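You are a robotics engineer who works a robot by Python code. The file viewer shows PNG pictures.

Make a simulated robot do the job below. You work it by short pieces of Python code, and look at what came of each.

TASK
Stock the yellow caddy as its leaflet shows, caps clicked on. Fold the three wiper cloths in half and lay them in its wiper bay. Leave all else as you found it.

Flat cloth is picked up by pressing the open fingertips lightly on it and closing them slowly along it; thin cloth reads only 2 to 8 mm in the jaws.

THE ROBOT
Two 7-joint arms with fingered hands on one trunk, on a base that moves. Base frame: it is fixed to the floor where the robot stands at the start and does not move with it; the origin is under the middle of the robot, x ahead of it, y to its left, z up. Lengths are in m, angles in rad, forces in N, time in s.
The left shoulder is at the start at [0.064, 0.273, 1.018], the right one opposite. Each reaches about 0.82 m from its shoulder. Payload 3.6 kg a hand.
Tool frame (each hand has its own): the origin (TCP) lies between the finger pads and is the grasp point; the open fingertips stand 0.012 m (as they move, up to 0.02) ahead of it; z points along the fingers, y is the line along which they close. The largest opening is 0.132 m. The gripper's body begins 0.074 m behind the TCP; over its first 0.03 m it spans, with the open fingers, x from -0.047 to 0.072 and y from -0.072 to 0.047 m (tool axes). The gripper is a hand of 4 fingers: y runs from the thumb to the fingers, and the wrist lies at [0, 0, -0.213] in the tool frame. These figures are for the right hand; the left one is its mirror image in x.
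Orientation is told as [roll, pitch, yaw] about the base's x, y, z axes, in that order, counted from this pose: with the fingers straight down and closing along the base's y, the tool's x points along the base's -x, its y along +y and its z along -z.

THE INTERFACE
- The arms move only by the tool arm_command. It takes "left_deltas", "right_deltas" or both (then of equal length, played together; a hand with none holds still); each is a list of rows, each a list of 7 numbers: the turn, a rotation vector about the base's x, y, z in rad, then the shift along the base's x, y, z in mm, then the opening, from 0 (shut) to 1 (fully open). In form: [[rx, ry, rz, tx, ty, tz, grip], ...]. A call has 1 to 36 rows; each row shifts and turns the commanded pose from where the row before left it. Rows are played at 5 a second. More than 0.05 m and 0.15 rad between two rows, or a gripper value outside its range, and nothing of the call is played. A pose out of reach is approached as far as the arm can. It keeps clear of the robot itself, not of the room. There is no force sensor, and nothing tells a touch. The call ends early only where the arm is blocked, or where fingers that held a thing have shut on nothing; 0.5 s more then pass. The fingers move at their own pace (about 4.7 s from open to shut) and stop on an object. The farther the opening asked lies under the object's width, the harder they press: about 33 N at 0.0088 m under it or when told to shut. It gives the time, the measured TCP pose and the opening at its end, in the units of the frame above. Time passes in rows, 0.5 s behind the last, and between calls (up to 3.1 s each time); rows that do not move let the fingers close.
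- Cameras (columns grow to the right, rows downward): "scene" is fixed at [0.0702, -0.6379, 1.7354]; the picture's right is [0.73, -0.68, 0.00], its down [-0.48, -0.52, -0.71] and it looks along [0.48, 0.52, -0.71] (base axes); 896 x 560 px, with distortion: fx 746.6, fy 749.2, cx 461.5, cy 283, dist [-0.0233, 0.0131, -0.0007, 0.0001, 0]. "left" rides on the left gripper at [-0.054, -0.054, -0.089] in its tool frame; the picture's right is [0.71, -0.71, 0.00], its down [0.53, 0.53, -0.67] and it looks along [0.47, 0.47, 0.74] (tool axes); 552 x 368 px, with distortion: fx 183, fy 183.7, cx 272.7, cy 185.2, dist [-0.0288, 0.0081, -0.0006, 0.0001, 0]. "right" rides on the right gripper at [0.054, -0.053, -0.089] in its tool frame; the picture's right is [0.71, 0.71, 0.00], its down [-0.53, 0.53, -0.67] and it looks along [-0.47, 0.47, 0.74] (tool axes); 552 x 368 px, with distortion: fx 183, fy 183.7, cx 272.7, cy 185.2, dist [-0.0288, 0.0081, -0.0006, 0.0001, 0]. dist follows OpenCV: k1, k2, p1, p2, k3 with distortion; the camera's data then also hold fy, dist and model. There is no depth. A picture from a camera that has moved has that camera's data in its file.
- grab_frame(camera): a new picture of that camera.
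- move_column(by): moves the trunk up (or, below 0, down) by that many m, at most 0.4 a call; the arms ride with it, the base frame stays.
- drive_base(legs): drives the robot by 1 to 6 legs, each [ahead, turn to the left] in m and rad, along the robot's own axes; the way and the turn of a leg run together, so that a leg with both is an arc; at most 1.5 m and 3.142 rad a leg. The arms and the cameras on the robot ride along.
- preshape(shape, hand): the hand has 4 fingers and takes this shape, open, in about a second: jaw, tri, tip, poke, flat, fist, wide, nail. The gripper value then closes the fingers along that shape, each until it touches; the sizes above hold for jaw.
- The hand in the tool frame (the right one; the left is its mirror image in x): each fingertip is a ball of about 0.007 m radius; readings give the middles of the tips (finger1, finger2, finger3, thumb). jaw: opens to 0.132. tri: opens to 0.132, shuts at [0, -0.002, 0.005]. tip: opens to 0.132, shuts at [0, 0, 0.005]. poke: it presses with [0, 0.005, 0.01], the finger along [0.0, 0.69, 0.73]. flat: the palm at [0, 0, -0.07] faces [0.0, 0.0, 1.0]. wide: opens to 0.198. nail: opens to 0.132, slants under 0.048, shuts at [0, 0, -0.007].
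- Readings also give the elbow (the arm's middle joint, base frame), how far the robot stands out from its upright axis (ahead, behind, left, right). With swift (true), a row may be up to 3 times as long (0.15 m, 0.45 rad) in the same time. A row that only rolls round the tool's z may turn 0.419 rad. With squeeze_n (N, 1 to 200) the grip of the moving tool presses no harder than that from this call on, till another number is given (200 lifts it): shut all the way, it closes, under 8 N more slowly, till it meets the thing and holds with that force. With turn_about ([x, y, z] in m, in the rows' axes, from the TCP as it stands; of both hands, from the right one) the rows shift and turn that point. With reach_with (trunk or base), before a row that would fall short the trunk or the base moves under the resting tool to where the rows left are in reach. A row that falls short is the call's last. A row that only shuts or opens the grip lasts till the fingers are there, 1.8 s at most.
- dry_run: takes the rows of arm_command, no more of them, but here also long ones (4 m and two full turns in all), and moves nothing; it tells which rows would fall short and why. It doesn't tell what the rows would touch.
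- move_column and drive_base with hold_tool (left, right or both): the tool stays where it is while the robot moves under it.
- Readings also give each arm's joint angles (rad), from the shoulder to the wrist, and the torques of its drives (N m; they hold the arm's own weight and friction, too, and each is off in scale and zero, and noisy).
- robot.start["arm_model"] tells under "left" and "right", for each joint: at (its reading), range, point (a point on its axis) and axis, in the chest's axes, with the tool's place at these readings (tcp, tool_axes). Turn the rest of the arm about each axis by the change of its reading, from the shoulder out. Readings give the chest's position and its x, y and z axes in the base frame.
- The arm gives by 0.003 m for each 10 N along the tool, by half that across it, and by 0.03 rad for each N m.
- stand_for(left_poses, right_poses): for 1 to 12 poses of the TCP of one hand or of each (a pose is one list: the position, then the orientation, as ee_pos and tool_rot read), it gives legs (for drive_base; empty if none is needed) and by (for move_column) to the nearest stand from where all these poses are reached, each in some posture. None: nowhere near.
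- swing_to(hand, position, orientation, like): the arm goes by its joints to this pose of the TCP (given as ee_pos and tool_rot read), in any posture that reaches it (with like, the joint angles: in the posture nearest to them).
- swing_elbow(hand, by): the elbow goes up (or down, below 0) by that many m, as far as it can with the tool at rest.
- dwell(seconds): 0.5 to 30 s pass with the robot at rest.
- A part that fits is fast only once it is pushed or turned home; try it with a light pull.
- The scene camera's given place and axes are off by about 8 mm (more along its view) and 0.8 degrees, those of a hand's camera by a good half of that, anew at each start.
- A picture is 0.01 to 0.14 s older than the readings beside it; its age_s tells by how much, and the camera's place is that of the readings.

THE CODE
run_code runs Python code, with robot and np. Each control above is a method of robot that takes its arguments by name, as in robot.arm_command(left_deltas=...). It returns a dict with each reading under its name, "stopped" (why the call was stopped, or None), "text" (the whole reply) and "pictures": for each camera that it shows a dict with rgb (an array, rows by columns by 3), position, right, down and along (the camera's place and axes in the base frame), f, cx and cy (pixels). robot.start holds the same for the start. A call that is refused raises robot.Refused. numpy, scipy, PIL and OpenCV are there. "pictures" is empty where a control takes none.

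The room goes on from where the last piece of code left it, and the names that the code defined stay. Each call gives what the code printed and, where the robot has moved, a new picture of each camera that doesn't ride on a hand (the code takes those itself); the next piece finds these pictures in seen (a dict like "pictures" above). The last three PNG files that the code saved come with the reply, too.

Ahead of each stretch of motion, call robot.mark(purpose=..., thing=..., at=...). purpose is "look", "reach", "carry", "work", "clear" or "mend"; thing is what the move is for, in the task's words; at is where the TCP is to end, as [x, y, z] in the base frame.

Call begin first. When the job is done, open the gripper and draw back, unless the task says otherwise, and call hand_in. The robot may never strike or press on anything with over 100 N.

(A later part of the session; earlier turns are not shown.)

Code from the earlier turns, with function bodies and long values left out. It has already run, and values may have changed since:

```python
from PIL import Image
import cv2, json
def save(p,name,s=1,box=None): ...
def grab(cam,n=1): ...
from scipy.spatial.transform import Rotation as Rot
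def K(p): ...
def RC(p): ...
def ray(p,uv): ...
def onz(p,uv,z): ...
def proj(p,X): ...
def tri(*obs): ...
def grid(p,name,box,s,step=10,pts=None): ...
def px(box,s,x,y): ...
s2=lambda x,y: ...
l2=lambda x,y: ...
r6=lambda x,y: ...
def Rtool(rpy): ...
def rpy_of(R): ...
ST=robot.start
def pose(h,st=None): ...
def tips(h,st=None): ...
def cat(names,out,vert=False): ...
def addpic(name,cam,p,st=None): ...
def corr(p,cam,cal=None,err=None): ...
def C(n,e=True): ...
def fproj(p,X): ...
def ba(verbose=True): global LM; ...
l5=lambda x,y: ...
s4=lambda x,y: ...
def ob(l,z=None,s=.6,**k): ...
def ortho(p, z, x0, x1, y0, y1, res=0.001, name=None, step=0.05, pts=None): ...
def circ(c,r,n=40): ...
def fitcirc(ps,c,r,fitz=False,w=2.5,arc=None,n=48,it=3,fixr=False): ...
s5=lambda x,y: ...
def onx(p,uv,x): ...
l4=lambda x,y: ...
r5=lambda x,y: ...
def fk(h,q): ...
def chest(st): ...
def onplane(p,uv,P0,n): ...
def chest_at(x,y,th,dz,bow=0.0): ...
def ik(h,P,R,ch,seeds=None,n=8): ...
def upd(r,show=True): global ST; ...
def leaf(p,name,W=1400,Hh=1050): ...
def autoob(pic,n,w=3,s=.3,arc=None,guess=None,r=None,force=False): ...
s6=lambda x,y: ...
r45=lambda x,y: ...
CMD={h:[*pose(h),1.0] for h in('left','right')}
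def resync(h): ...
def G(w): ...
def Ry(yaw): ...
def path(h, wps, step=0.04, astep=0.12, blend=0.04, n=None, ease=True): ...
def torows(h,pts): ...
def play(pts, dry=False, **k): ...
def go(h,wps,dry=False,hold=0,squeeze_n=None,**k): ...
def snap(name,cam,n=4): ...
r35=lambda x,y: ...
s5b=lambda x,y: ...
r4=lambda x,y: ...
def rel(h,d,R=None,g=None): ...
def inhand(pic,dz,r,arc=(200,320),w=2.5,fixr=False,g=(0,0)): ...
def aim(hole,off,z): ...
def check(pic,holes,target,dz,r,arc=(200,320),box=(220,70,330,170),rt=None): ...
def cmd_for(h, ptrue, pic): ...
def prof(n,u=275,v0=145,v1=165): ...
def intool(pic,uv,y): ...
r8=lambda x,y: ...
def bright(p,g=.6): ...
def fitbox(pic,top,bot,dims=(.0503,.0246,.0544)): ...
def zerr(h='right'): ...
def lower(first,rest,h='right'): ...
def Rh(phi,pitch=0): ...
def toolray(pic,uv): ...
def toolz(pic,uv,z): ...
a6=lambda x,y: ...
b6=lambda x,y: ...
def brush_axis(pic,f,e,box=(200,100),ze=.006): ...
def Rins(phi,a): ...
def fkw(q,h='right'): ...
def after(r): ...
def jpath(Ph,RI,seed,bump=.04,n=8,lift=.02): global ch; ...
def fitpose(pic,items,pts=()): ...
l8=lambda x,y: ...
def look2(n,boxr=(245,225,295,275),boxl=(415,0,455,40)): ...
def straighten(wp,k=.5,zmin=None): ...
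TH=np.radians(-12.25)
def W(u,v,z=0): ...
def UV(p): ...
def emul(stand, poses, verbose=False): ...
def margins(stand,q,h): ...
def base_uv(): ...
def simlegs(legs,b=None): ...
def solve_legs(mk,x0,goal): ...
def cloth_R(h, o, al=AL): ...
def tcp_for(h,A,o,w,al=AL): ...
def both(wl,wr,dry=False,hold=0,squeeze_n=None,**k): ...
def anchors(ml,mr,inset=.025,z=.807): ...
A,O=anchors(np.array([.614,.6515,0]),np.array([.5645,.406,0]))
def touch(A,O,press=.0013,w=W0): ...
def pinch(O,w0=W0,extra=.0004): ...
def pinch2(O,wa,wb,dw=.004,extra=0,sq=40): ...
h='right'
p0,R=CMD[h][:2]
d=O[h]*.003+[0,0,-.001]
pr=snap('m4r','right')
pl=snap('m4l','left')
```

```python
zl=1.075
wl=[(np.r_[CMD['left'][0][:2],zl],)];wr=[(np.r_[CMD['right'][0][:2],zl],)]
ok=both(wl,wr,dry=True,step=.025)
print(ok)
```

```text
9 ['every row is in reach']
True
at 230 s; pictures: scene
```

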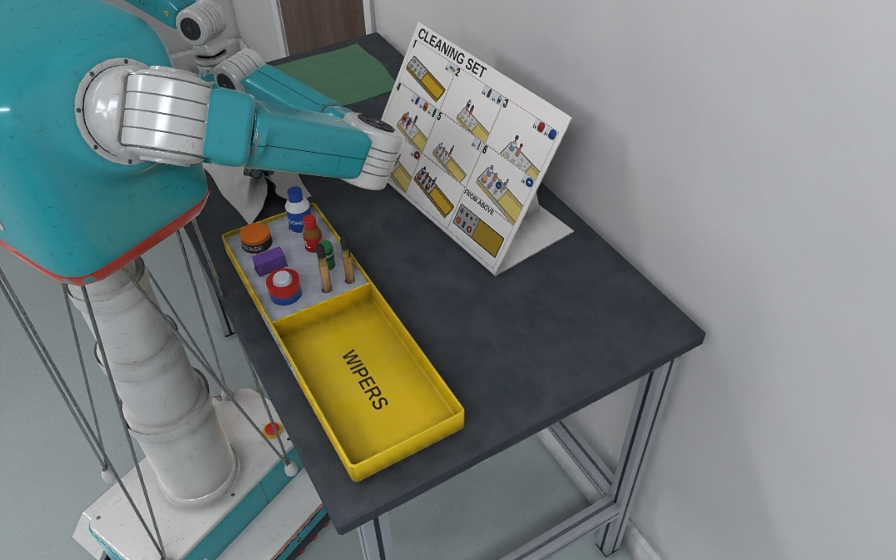

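```python
def Rz(a): return Rot.from_euler('z',a).as_matrix()
def pair_now():
    l,r=CMD['left'][0],CMD['right'][0];d=l-r
    return np.r_[(l+r)/2,np.arctan2(d[1],d[0])-np.pi/2,np.hypot(*d[:2])]
def pairpts(wps,step=.03,astep=.10,blend=.3,n=None,g=None):
    # wps: rows [x,y,z,yaw,sep]; smooth path for both hands holding one thing
    q0=pair_now();Q=np.array([q0]+[list(w) for w in wps]);m=len(Q)-1
    def at(s):
        i=min(int(s),m-1);q=Q[i]+(Q[i+1]-Q[i])*(s-i)
        for j in range(1,m):
            if j-blend<s<j+blend:
                t=(s-j+blend)/(2*blend);a=Q[j]+(Q[j-1]-Q[j])*blend;b=Q[j]+(Q[j+1]-Q[j])*blend
                q=(1-t)**2*a+2*t*(1-t)*Q[j]+t*t*b
        return q
    ss=np.linspace(0,m,80*m+1);q=np.array([at(s) for s in ss]);d=np.diff(q,axis=0)
    cost=np.r_[0,np.cumsum(np.maximum((np.linalg.norm(d[:,:3],axis=1)+abs(d[:,3])*q0[4]/2+abs(d[:,4]))/step,abs(d[:,3])/astep)+1e-9)]
    N=n or int(np.ceil(cost[-1]+1.4));w=np.ones(N)
    if N>=6: w[0]=w[-1]=.35;w[1]=w[-2]=.75
    qs=[at(s) for s in np.interp(np.cumsum(w)/w.sum()*cost[-1],cost,ss)];qs[-1]=Q[-1]
    dz=(CMD['left'][0][2]-CMD['right'][0][2])/2
    pts={'left':[],'right':[]}
    for q in qs:
        for h,sg in(('left',1),('right',-1)):
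            pts[h].append((q[:3]+Rz(q[3])@[0,sg*q[4]/2,0]+[0,0,sg*dz],Rz(q[3]-q0[3])@CMD[h][1],CMD[h][2]))
    return pts
def drypts(pts):
    t=robot.dry_run(**{h+'_deltas':torows(h,pts[h][:36]) for h in pts})['text'];print(len(list(pts.values())[0]),[l for l in t.split('\n') if 'fingertips' not in l]);return t.startswith('every')
q=pair_now();print(q)
hd=ST['robot x, y, heading'][2]
pts=pairpts([[q[0],q[1],.96,q[3],q[4]],[q[0]+.01,q[1]-.03,1.075,hd,q[4]]],step=.028)
if drypts(pts):
    robot.mark(purpose='carry',thing='white wiper cloth',at=pts['right'][-1][0].tolist())
    play(pts)
    pr=snap('m5r','right');save(pr,'r.png',2);pl=snap('m5l','left');save(pl,'l.png',2)
    print(ST['left_elbow'],ST['right_elbow'],ST['stands out'])
```

```text
[ 0.5913  0.5318  0.8831 -0.1806  0.1689]
10 ['every row is in reach']
left t 232.9 at [0.584  0.5847 1.0742] err mm [ 0.4  0.3 -0.8] rot err [-0.     0.    -0.003] w 0.0173 q [ 1.64  0.89 -1.41  2.05 -1.39  1.29  0.66]
right t 232.9 at [0.619  0.4195 1.0737] err mm [-0.1  0.2 -1.3] rot err [ 0.    -0.003  0.001] w 0.0166 q [ 1.26  0.61 -0.93  1.98  1.49 -1.74  0.78]
[0.4631, 0.8759, 1.3249] [0.6448, 0.1141, 1.2012] [0.48, 0.26, 0.47, 0.43]
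at 233 s; pictures: scene, r.png, l.png
```

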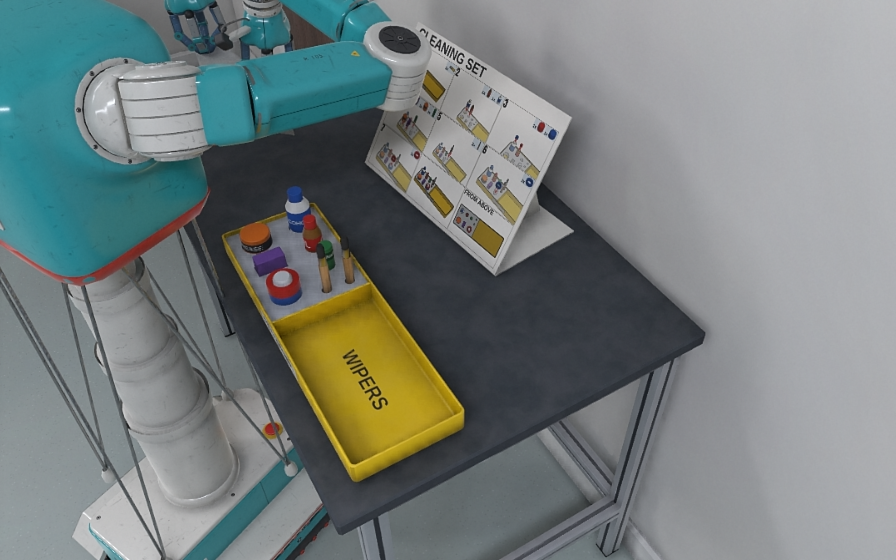

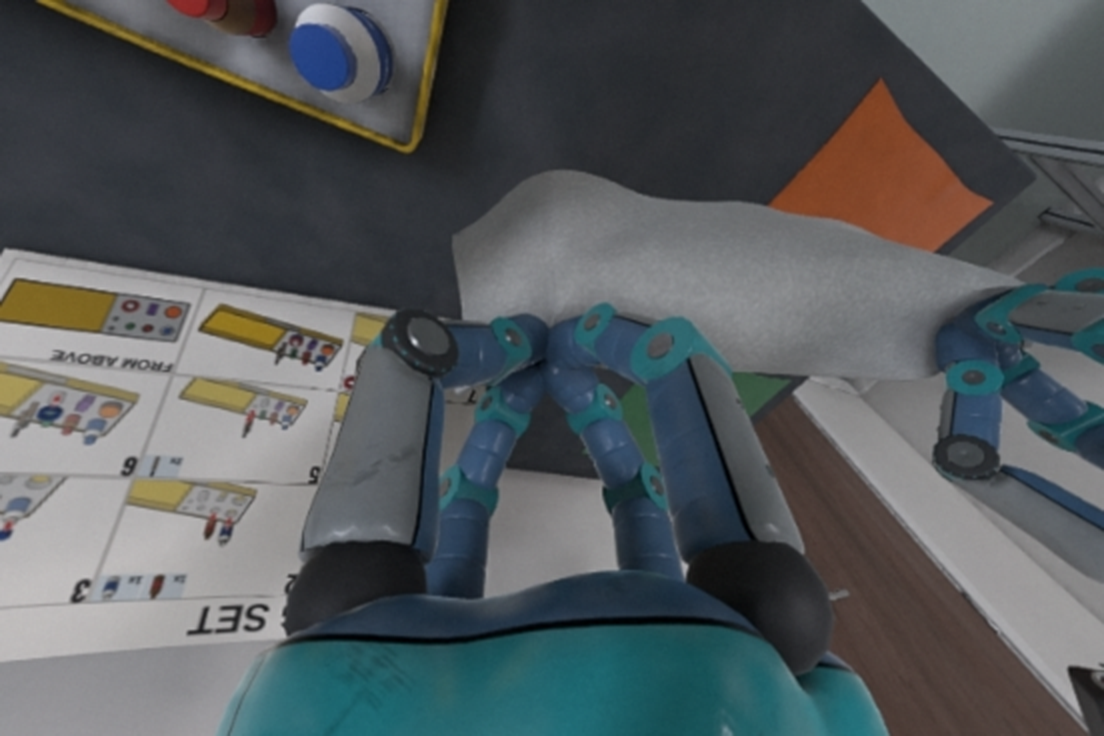

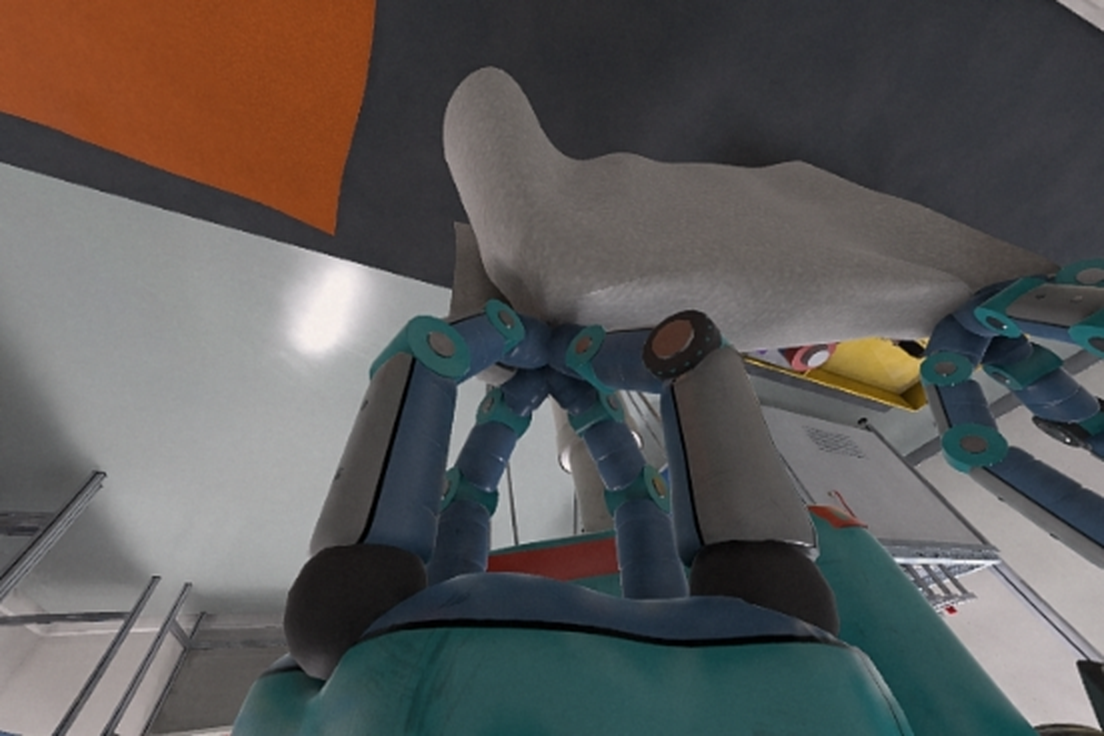

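```python
def emq(stand,uvz,sep,yaw=0):
    # pair row in present base frame as if the base stood at stand=(u,v,heading deg)
    x,y,th=ST['robot x, y, heading'];da=th-(TH+np.radians(stand[2]))
    p=np.array([x,y,0])+Rz(da)@(W(*uvz)-W(stand[0],stand[1],0))
    return [*p,TH+yaw+da,sep]
print(base_uv())
sep=pair_now()[4]
for stand in [(.176,.445,-35),(.176,.445,-42),(.176,.425,-35),(.16,.46,-35)]:
    pts=pairpts([emq(stand,(.555,.078,1.06),sep),emq(stand,(.56,.078,.93),sep),emq(stand,(.45,.078,.87),sep),emq(stand,(.393,.078,.825),sep)],step=.035)
    print(stand);drypts(pts)
```

```text
[ 0.1469  0.4471 24.3967]
(0.176, 0.445, -35)
17 ['every row is in reach']
(0.176, 0.445, -42)
18 ['every row is in reach']
(0.176, 0.425, -35)
17 ['every row is in reach']
(0.16, 0.46, -35)
18 ['every row is in reach']
at 233 s; pictures: scene
```

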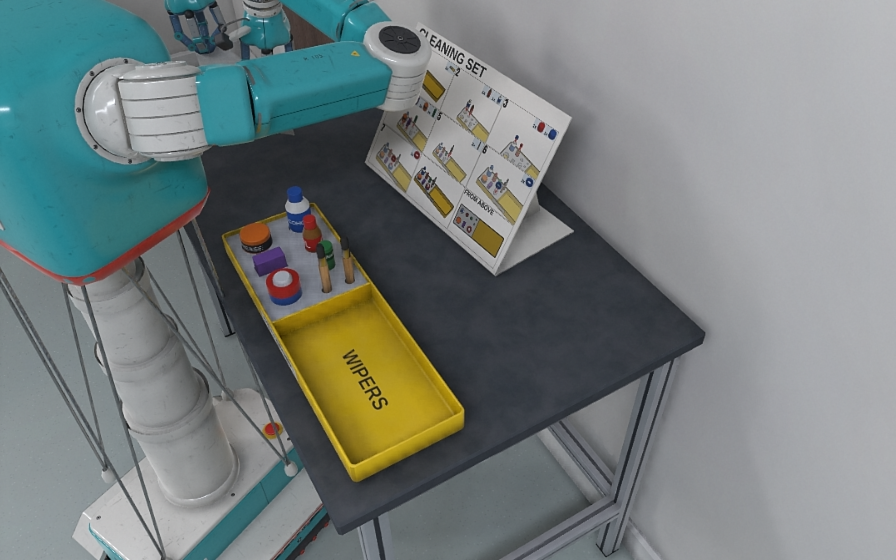

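```python
for stand in [(.147,.447,-35),(.147,.447,-40),(.135,.465,-35)]:
    pts=pairpts([emq(stand,(.555,.078,1.06),sep),emq(stand,(.57,.078,.93),sep),emq(stand,(.45,.078,.87),sep),emq(stand,(.393,.078,.825),sep)],step=.035)
    print(stand);drypts(pts)
```

```text
(0.147, 0.447, -35)
18 ['every row is in reach']
(0.147, 0.447, -40)
18 ['right hand would fall short: row 9, 10 (row 9: the arm is stretched; short by 0.015 m and 0.017 rad; another posture of the arm reaches the last pose; with reach_with the robot looks for a place from which the rows are in reach)']
(0.135, 0.465, -35)
18 ['right hand would fall short: row 10, 11 (row 10: the arm is stretched; short by 0.012 m and 0.0 rad; another posture of the arm reaches the last pose; with reach_with the robot looks for a place from which the rows are in reach)']
at 233 s; pictures: scene
```

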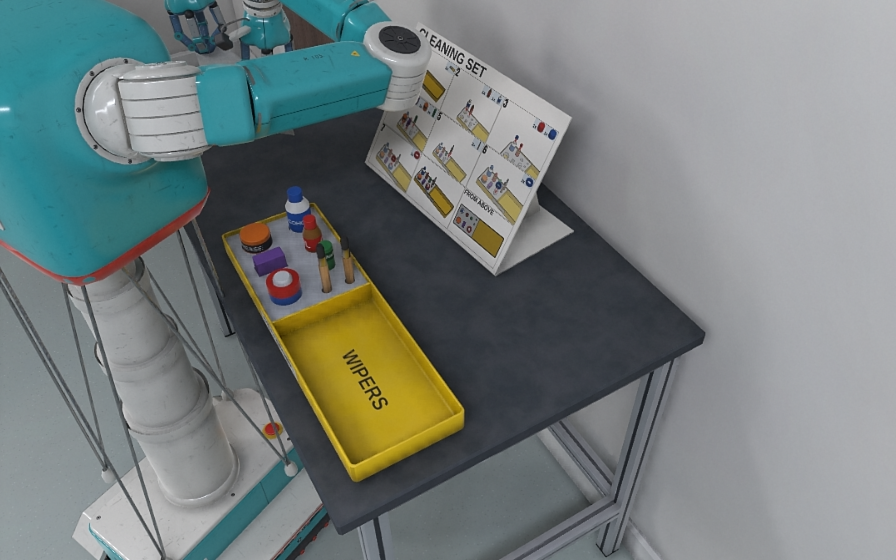

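```python
legs=[[.03,-.965]];stand=simlegs(legs);print(stand)
pts=pairpts([emq(stand,(.555,.078,1.06),sep),emq(stand,(.575,.078,.93),sep),emq(stand,(.45,.078,.87),sep),emq(stand,(.393,.078,.825),sep)],step=.035)
if drypts(pts):
    robot.mark(purpose='carry',thing='white wiper cloth',at=W(.48,.2,1.075).tolist())
    r=robot.drive_base(legs=legs);after(r);print(base_uv(),UV(CMD['left'][0]),UV(CMD['right'][0]),ST['left_gripper_width'],ST['right_gripper_width'])
    pr=snap('m6r','right');save(pr,'r.png',2);pl=snap('m6l','left');save(pl,'l.png',2)
```

```text
[  0.1757   0.4455 -30.8937]
18 ['every row is in reach']
stopped stopped in leg 1: the held thing left the tool; the commanded pose is now the measured one [0.2752, 0.4313, -0.453] [0.276, 0.4309, 1.2388]
left [0.6533, 0.3568, 1.0748] [-0.096, 0.097, 0.304] [1.639, 0.885, -1.407, 2.042, -1.389, 1.288, 0.667]
right [0.5779, 0.2065, 1.0731] [0.101, 0.096, -1.253] [1.264, 0.614, -0.927, 1.983, 1.489, -1.74, 0.777]
[  0.1774   0.4799 -13.705 ] [0.5627 0.4873 1.0748] [0.5209 0.3244 1.0731] 0.001 0.0163
at 238 s; pictures: scene, r.png, l.png
```

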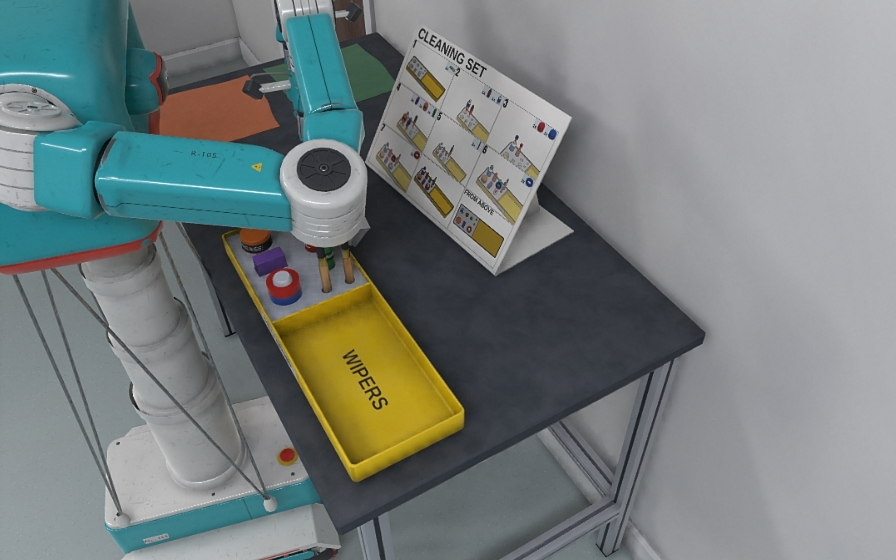

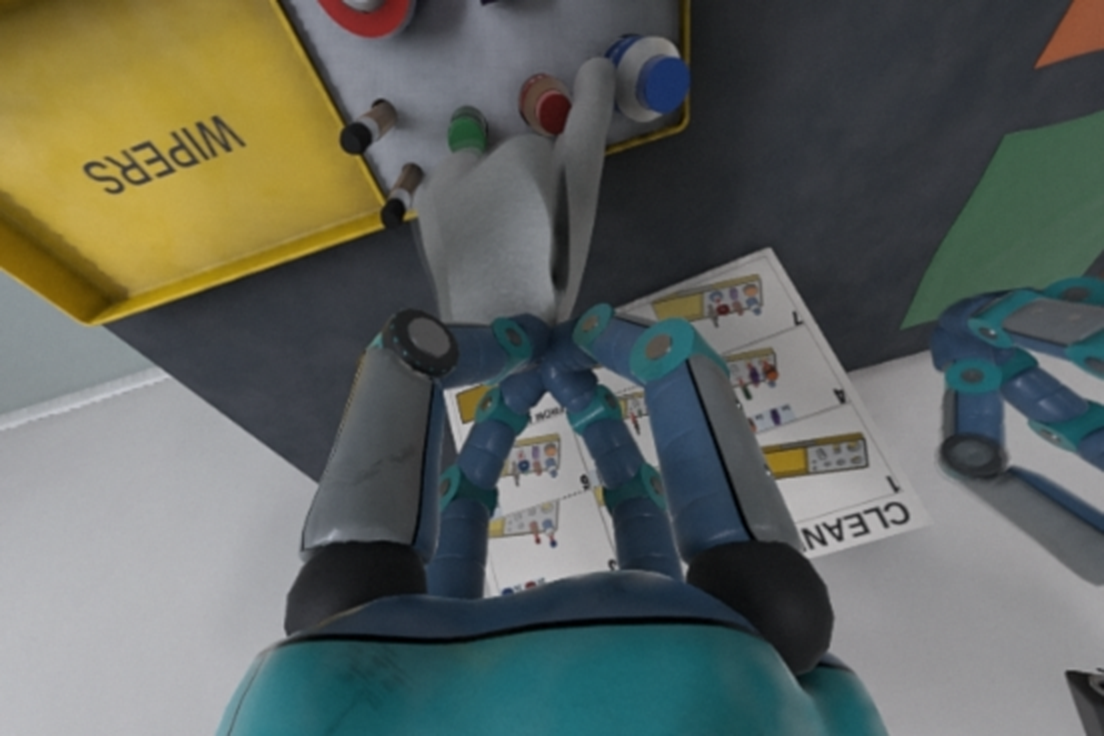

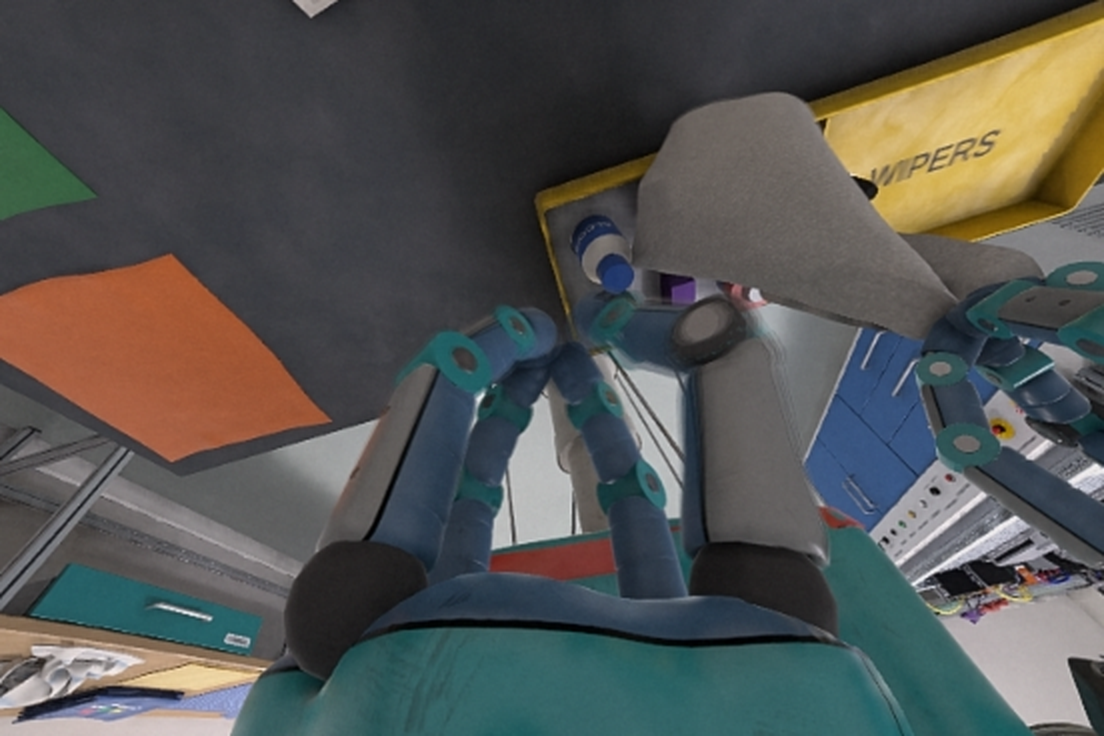

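```python
r=robot.grab_frame(camera='left');print(r['text'])
pr=snap('m7r','right');save(pr,'r.png',3,(130,0,420,220));pl=snap('m7l','left');save(pl,'l.png',3,(230,0,552,220))
ps=snap('m7s','scene');save(ps,'s.png',4,(200,130,430,330))
```

```text
taken
at 242 s; pictures: r.png, l.png, s.png
```

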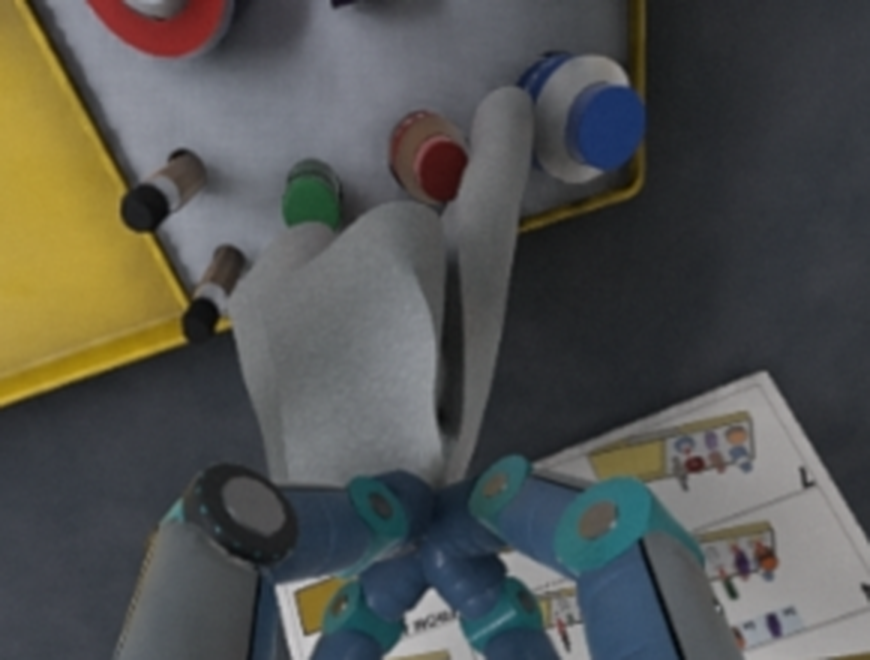

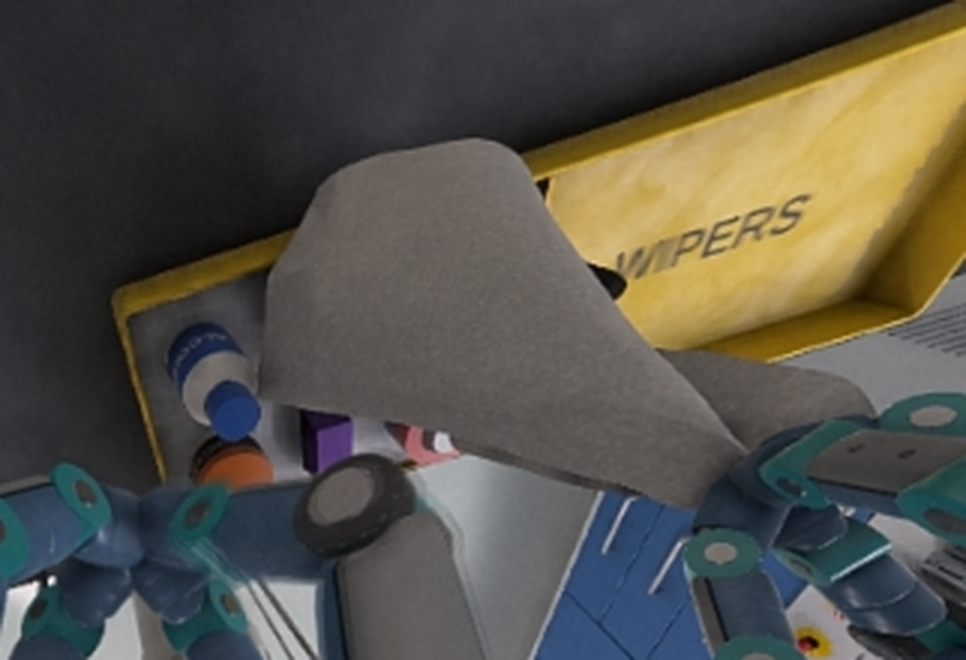

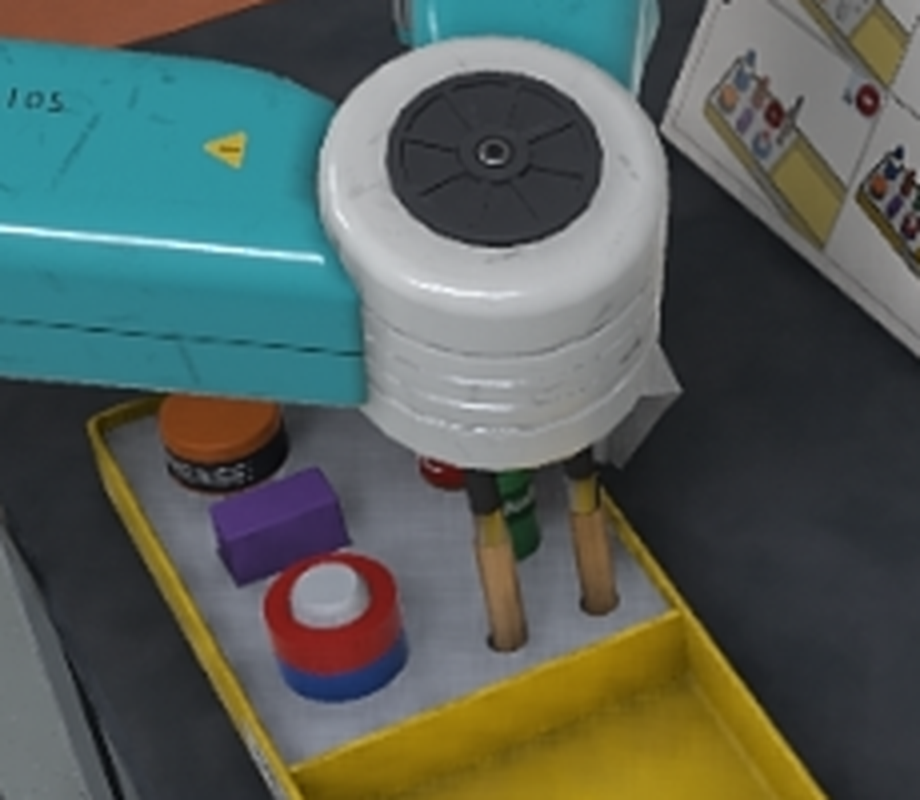

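```python
robot.mark(purpose='mend',thing='white wiper cloth',at=W(.55,.55,1.18).tolist())
lf=Rz(ST['robot x, y, heading'][2])@[0,1,0]
wl=[(CMD['left'][0]+lf*.16+[0,0,.0],None,G(.05))];wr=[(CMD['right'][0]+W(.02,0,0)+[0,0,.105],)]
CMD['left'][2]=0
if both(wl,wr,dry=True,step=.03):
    both(wl,wr,step=.03)
    print(ST['right_fingertips'])
    r=robot.drive_base(legs=[[-.02,.665]]);after(r);print(base_uv(),UV(CMD['left'][0]),UV(CMD['right'][0]),ST['left_gripper_width'],ST['right_gripper_width'],ST['right_fingertips'])
    pr=snap('m8r','right',2);save(pr,'r.png',2);pl=snap('m8l','left',2);save(pl,'l.png',2)
```

```text
8 ['every row is in reach']
left t 245.5 at [0.7233 0.5016 1.0744] err mm [-0.   0.9 -0.4] rot err [ 0.002 -0.    -0.   ] w 0.0502 q [ 1.49  1.38 -1.39  2.17 -1.34  1.3   0.27]
right t 245.5 at [0.5973 0.2026 1.1788] err mm [-0.1  0.3  0.7] rot err [ 0.003 -0.001  0.001] w 0.0163 q [ 1.56  0.68 -0.94  1.82  1.76 -1.74  0.72]
[[0.0052, 0.0002, 0.0002], [0.0, 0.0033, 0.0004], [-0.0068, -0.0004, 0.0008], [0.0003, -0.0095, 0.0016]]
stopped None [0.2613, 0.4047, 0.208] [0.2604, 0.4051, 1.24]
left [0.5685, 0.7374, 1.0739] [-0.094, 0.096, 0.97] [1.492, 1.381, -1.389, 2.173, -1.339, 1.297, 0.271]
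right [0.6543, 0.4246, 1.1783] [0.103, 0.1, -0.587] [1.56, 0.681, -0.941, 1.819, 1.758, -1.737, 0.726]
[ 0.1695  0.4509 24.1675] [0.3991 0.8412 1.0739] [0.5493 0.5538 1.1783] 0.0502 0.0163 [[0.0055, -0.0001, 0.0014], [-0.0006, 0.0034, -0.0008], [-0.0067, -0.0007, 0.0026], [0.0003, -0.0095, 0.0016]]
at 249 s; pictures: scene, r.png, l.png
```

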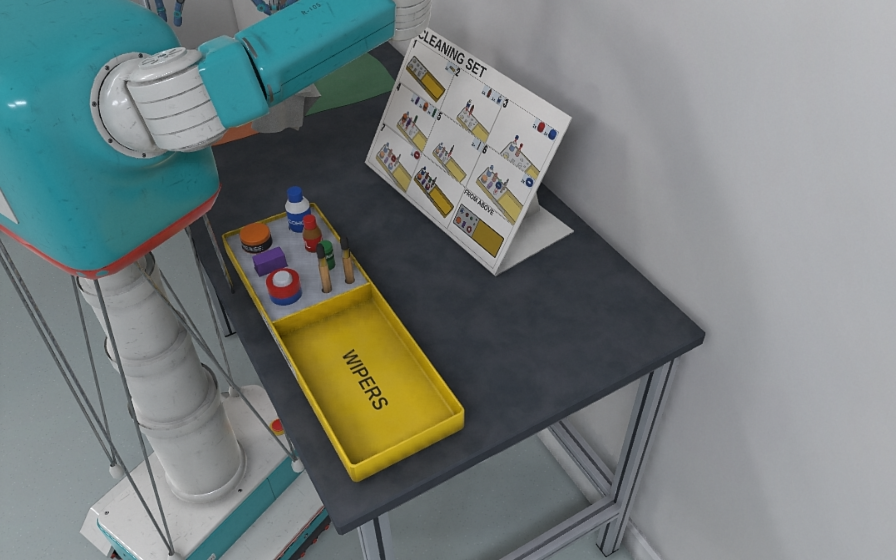

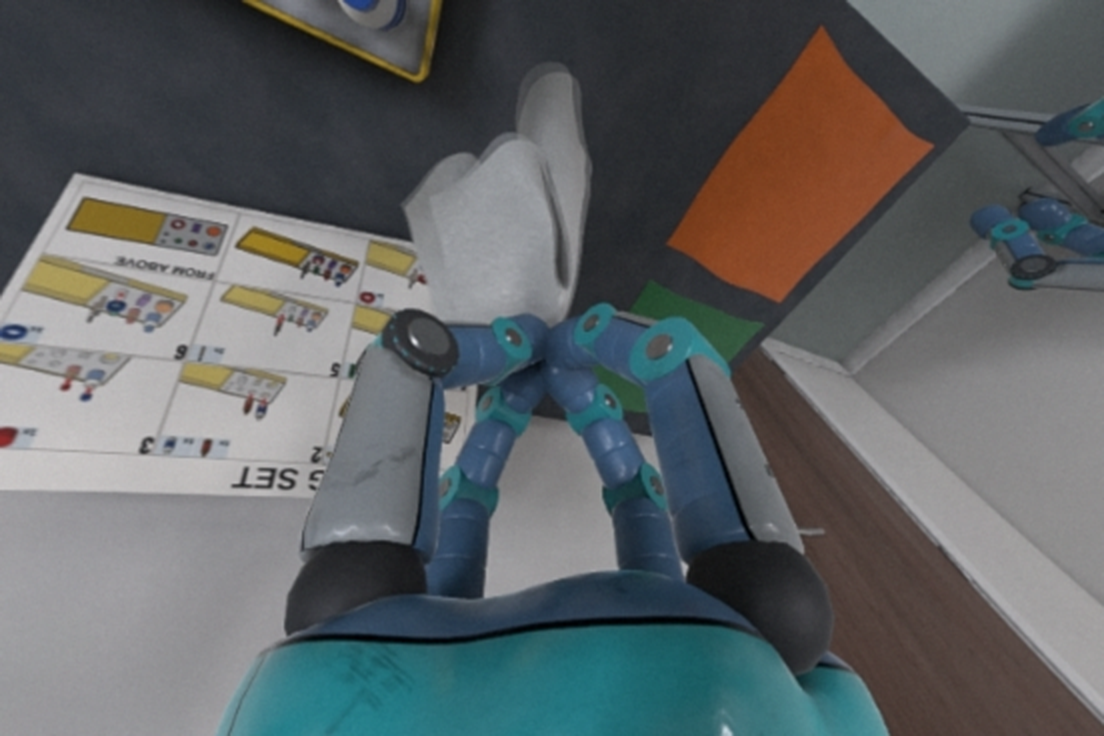

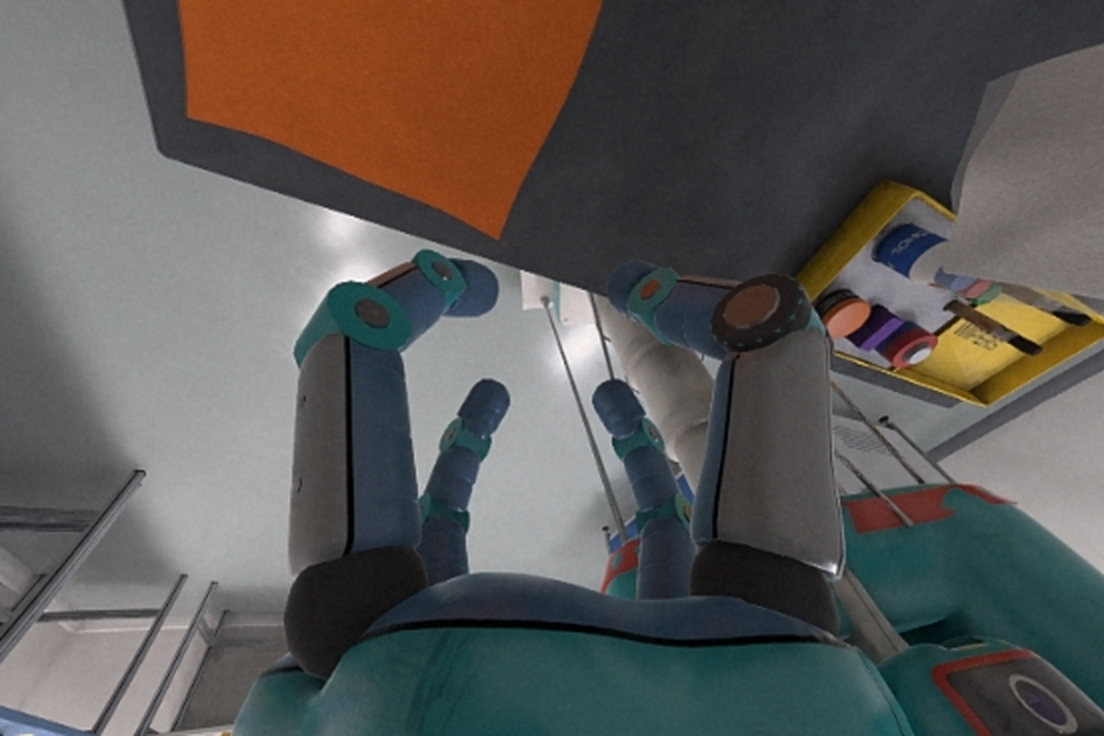

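```python
Vv=W(0,1,0);Uu=W(1,0,0)
RL=cloth_R('left',Vv)[0];RR=cloth_R('right',-Vv)[0]
wl=[(W(.49,.99,1.05),RL,G(.07))];wr=[(W(.50,.77,1.085),RR)]
pts={'right':path('right',wr+[(W(.49,.55,.83),)],step=.03)};pts['left']=path('left',wl,n=8);pts['left']+=[pts['left'][-1]]*(len(pts['right'])-8)
if drypts(pts):
    robot.mark(purpose='mend',thing='white wiper cloth',at=wr[0][0].tolist())
    both(wl,wr,step=.028)
    print(ST['right_fingertips'],ST['right_elbow'])
    pr=snap('m9r','right',2);save(pr,'r.png',2);pl=snap('m9l','left',2);save(pl,'l.png',2)
```

```text
20 ['every row is in reach']
left t 255.0 at [0.6882 0.864  1.0498] err mm [-0.7  0.5 -0.2] rot err [ 0.001 -0.002  0.   ] w 0.0694 q [ 1.4   1.18 -1.37  1.4  -1.3   1.45 -0.72]
right t 255.0 at [0.6511 0.6439 1.0853] err mm [-0.9 -2.5  0.3] rot err [ 0.001 -0.002  0.008] w 0.0163 q [ 1.69 -0.01 -1.14  1.01  1.49 -1.54  0.96]
[[0.0051, 0.0002, 0.0003], [-0.0006, 0.0034, -0.0008], [-0.0069, 0.0005, 0.0019], [0.0003, -0.0095, 0.0016]] [0.6071, 0.329, 1.27]
at 256 s; pictures: scene, r.png, l.png
```

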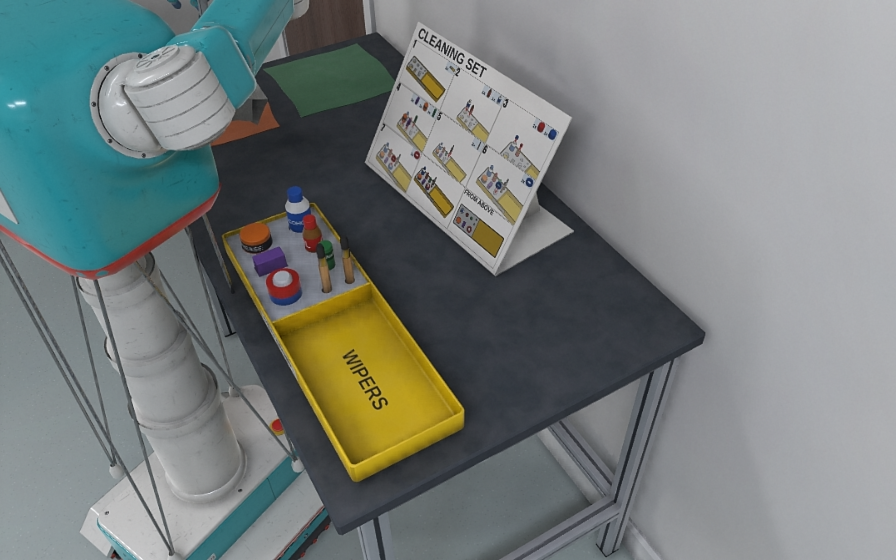

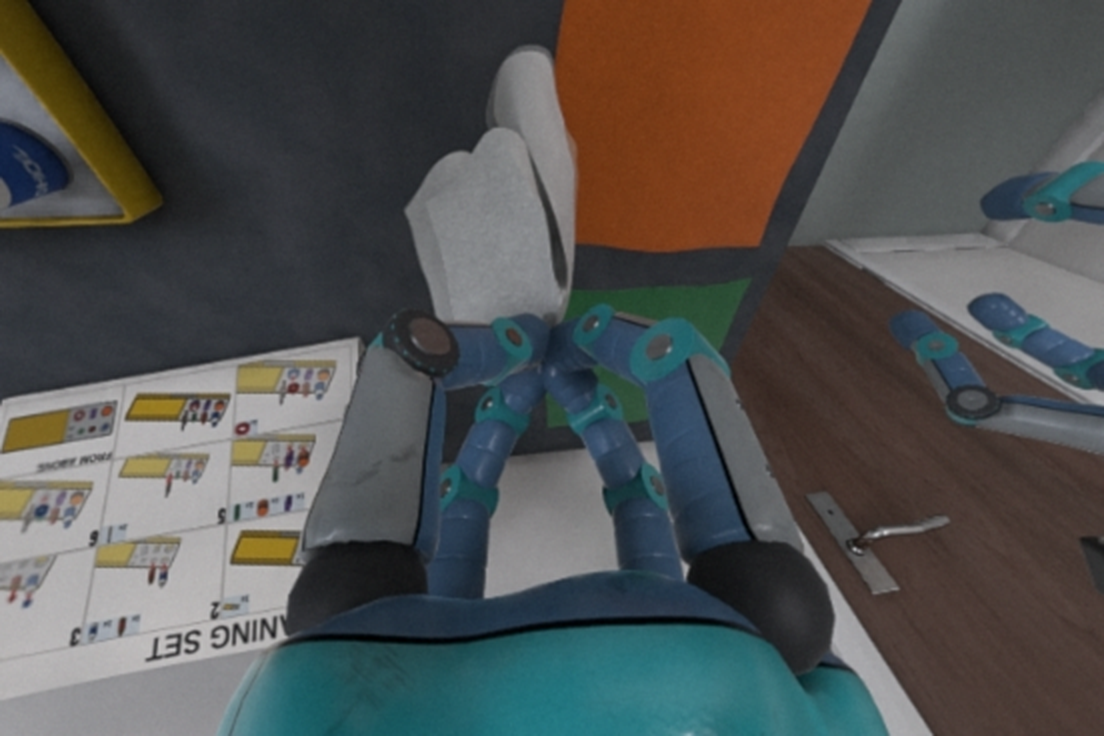

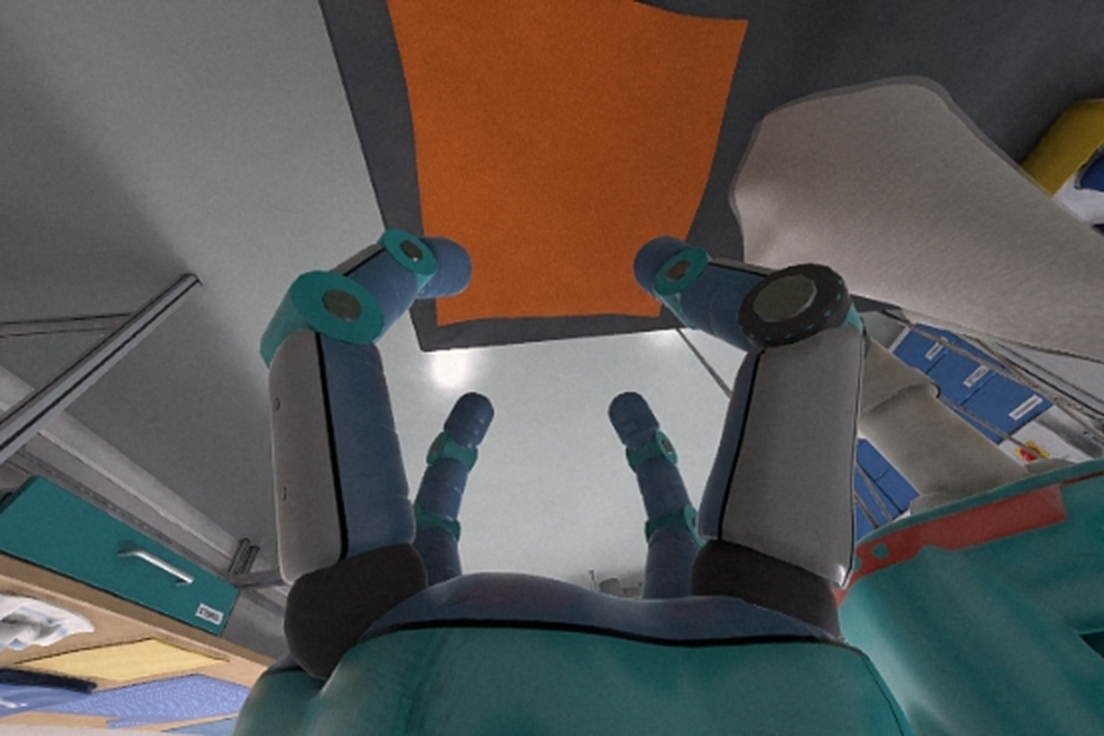

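```python
robot.mark(purpose='mend',thing='white wiper cloth',at=W(.49,.55,.84).tolist())
go('right',[(W(.50,.765,1.03),),(W(.495,.66,.905),),(W(.49,.55,.84),)],step=.022)
print(ST['right_fingertips'],ST['right_elbow'])
pr=snap('m10r','right',2);save(pr,'r.png',2);pl=snap('m10l','left',2);save(pl,'l.png',2)
```

```text
right t 260.8 at [0.595  0.431  0.8415] err mm [-0.5 -2.5  1.5] rot err [-0.001  0.001  0.005] w 0.0163 q [ 1.14  0.5  -1.56  1.87  1.04 -1.21  1.32]
[[0.0051, 0.0002, 0.0003], [-0.0006, 0.0034, -0.0008], [-0.0069, 0.0005, 0.0019], [0.0003, -0.0095, 0.0016]] [0.6449, 0.131, 1.136]
at 261 s; pictures: scene, r.png, l.png
```

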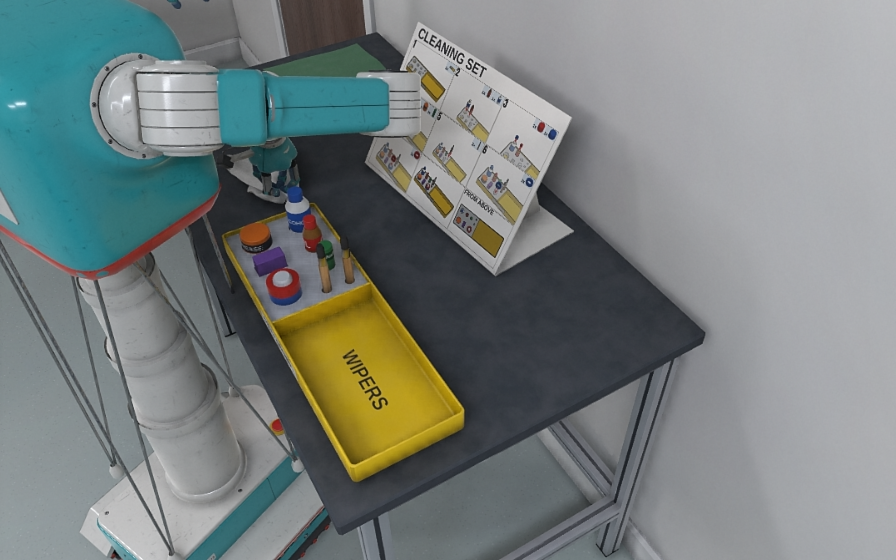

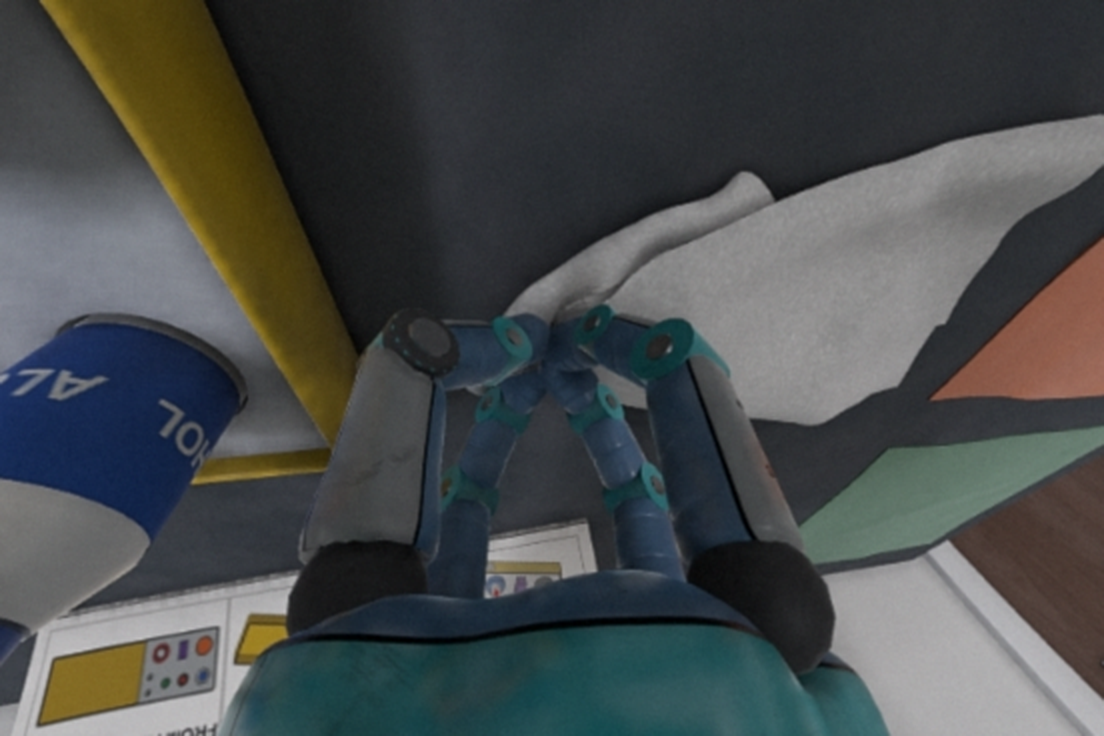

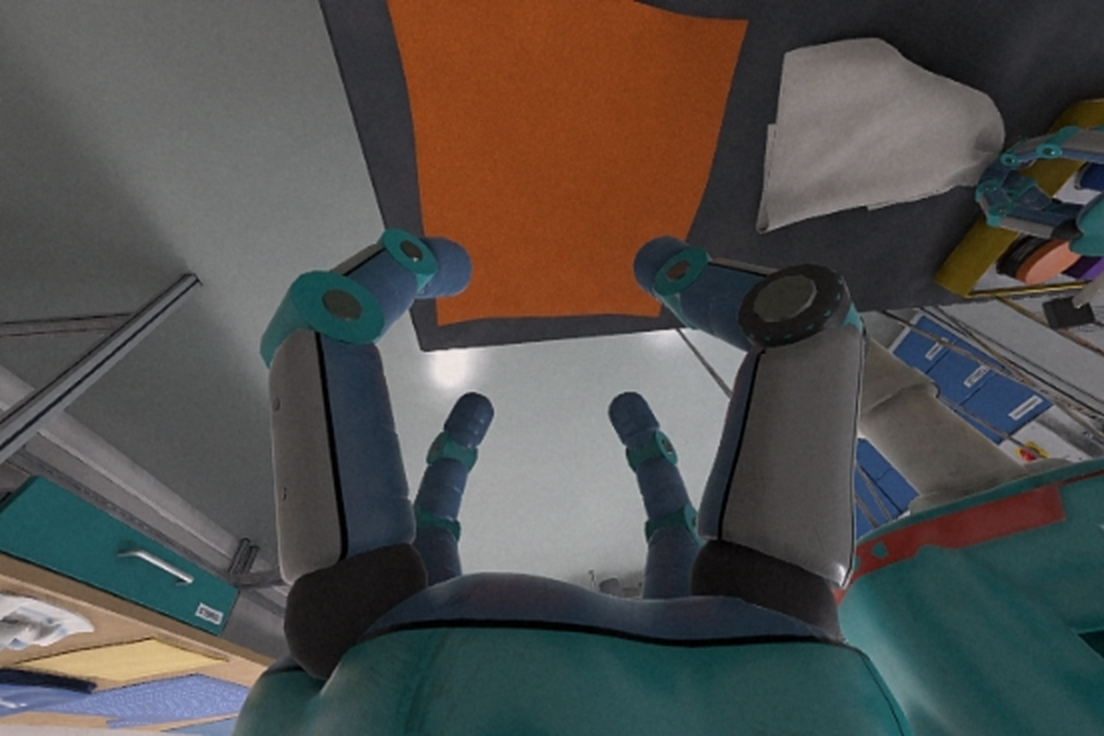

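```python
def orthoUV(p,z,u0,u1,v0,v1,res=.0005,name=None,step=.05,pts=None):
    from PIL import ImageDraw
    us=np.arange(u1,u0,-res);vs=np.arange(v1,v0,-res);A_,B_=np.meshgrid(us,vs,indexing='ij')
    P=A_.reshape(-1,1)*W(1,0,0)+B_.reshape(-1,1)*W(0,1,0)+[0,0,z]
    uv=fproj(p,P).astype(np.float32);c=(P-p['position'])@RC(p);uv[(c[:,2]<=0)|(np.hypot(c[:,0],c[:,1])>2.2*c[:,2])]=-10
    im=cv2.remap(p['rgb'],uv[:,0].reshape(A_.shape),uv[:,1].reshape(A_.shape),cv2.INTER_CUBIC)
    I=Image.fromarray(im);d=ImageDraw.Draw(I)
    for x in np.arange(np.ceil(u0/step)*step,u1,step):
        d.text((2,(u1-x)/res-5),'%.2f'%x,fill=(255,0,255))
        for y in np.arange(np.ceil(v0/step)*step,v1,step):
            a,b=(v1-y)/res,(u1-x)/res;d.line([a-2,b,a+2,b],fill=(0,255,255));d.line([a,b-2,a,b+2],fill=(0,255,255))
    for y in np.arange(np.ceil(v0/step)*step,v1,step): d.text(((v1-y)/res-10,2),'%.2f'%y,fill=(255,0,255))
    if pts is not None:
        for q in pts:
            q=UV(q);a,b=(v1-q[1])/res,(u1-q[0])/res;d.ellipse([a-3,b-3,a+3,b+3],fill=(255,0,0))
    if name: I.save(name)
    return im
pl=snap('m11l','left',6);pr=snap('m11r','right',6)
orthoUV(pl,.802,.33,.68,.48,.88,.0004,'l.png');orthoUV(pr,.802,.33,.68,.48,.88,.0004,'r.png');save(pl,'s.png',7,(365,5,520,130))
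```

```text
at 261 s; pictures: l.png, r.png, s.png
```

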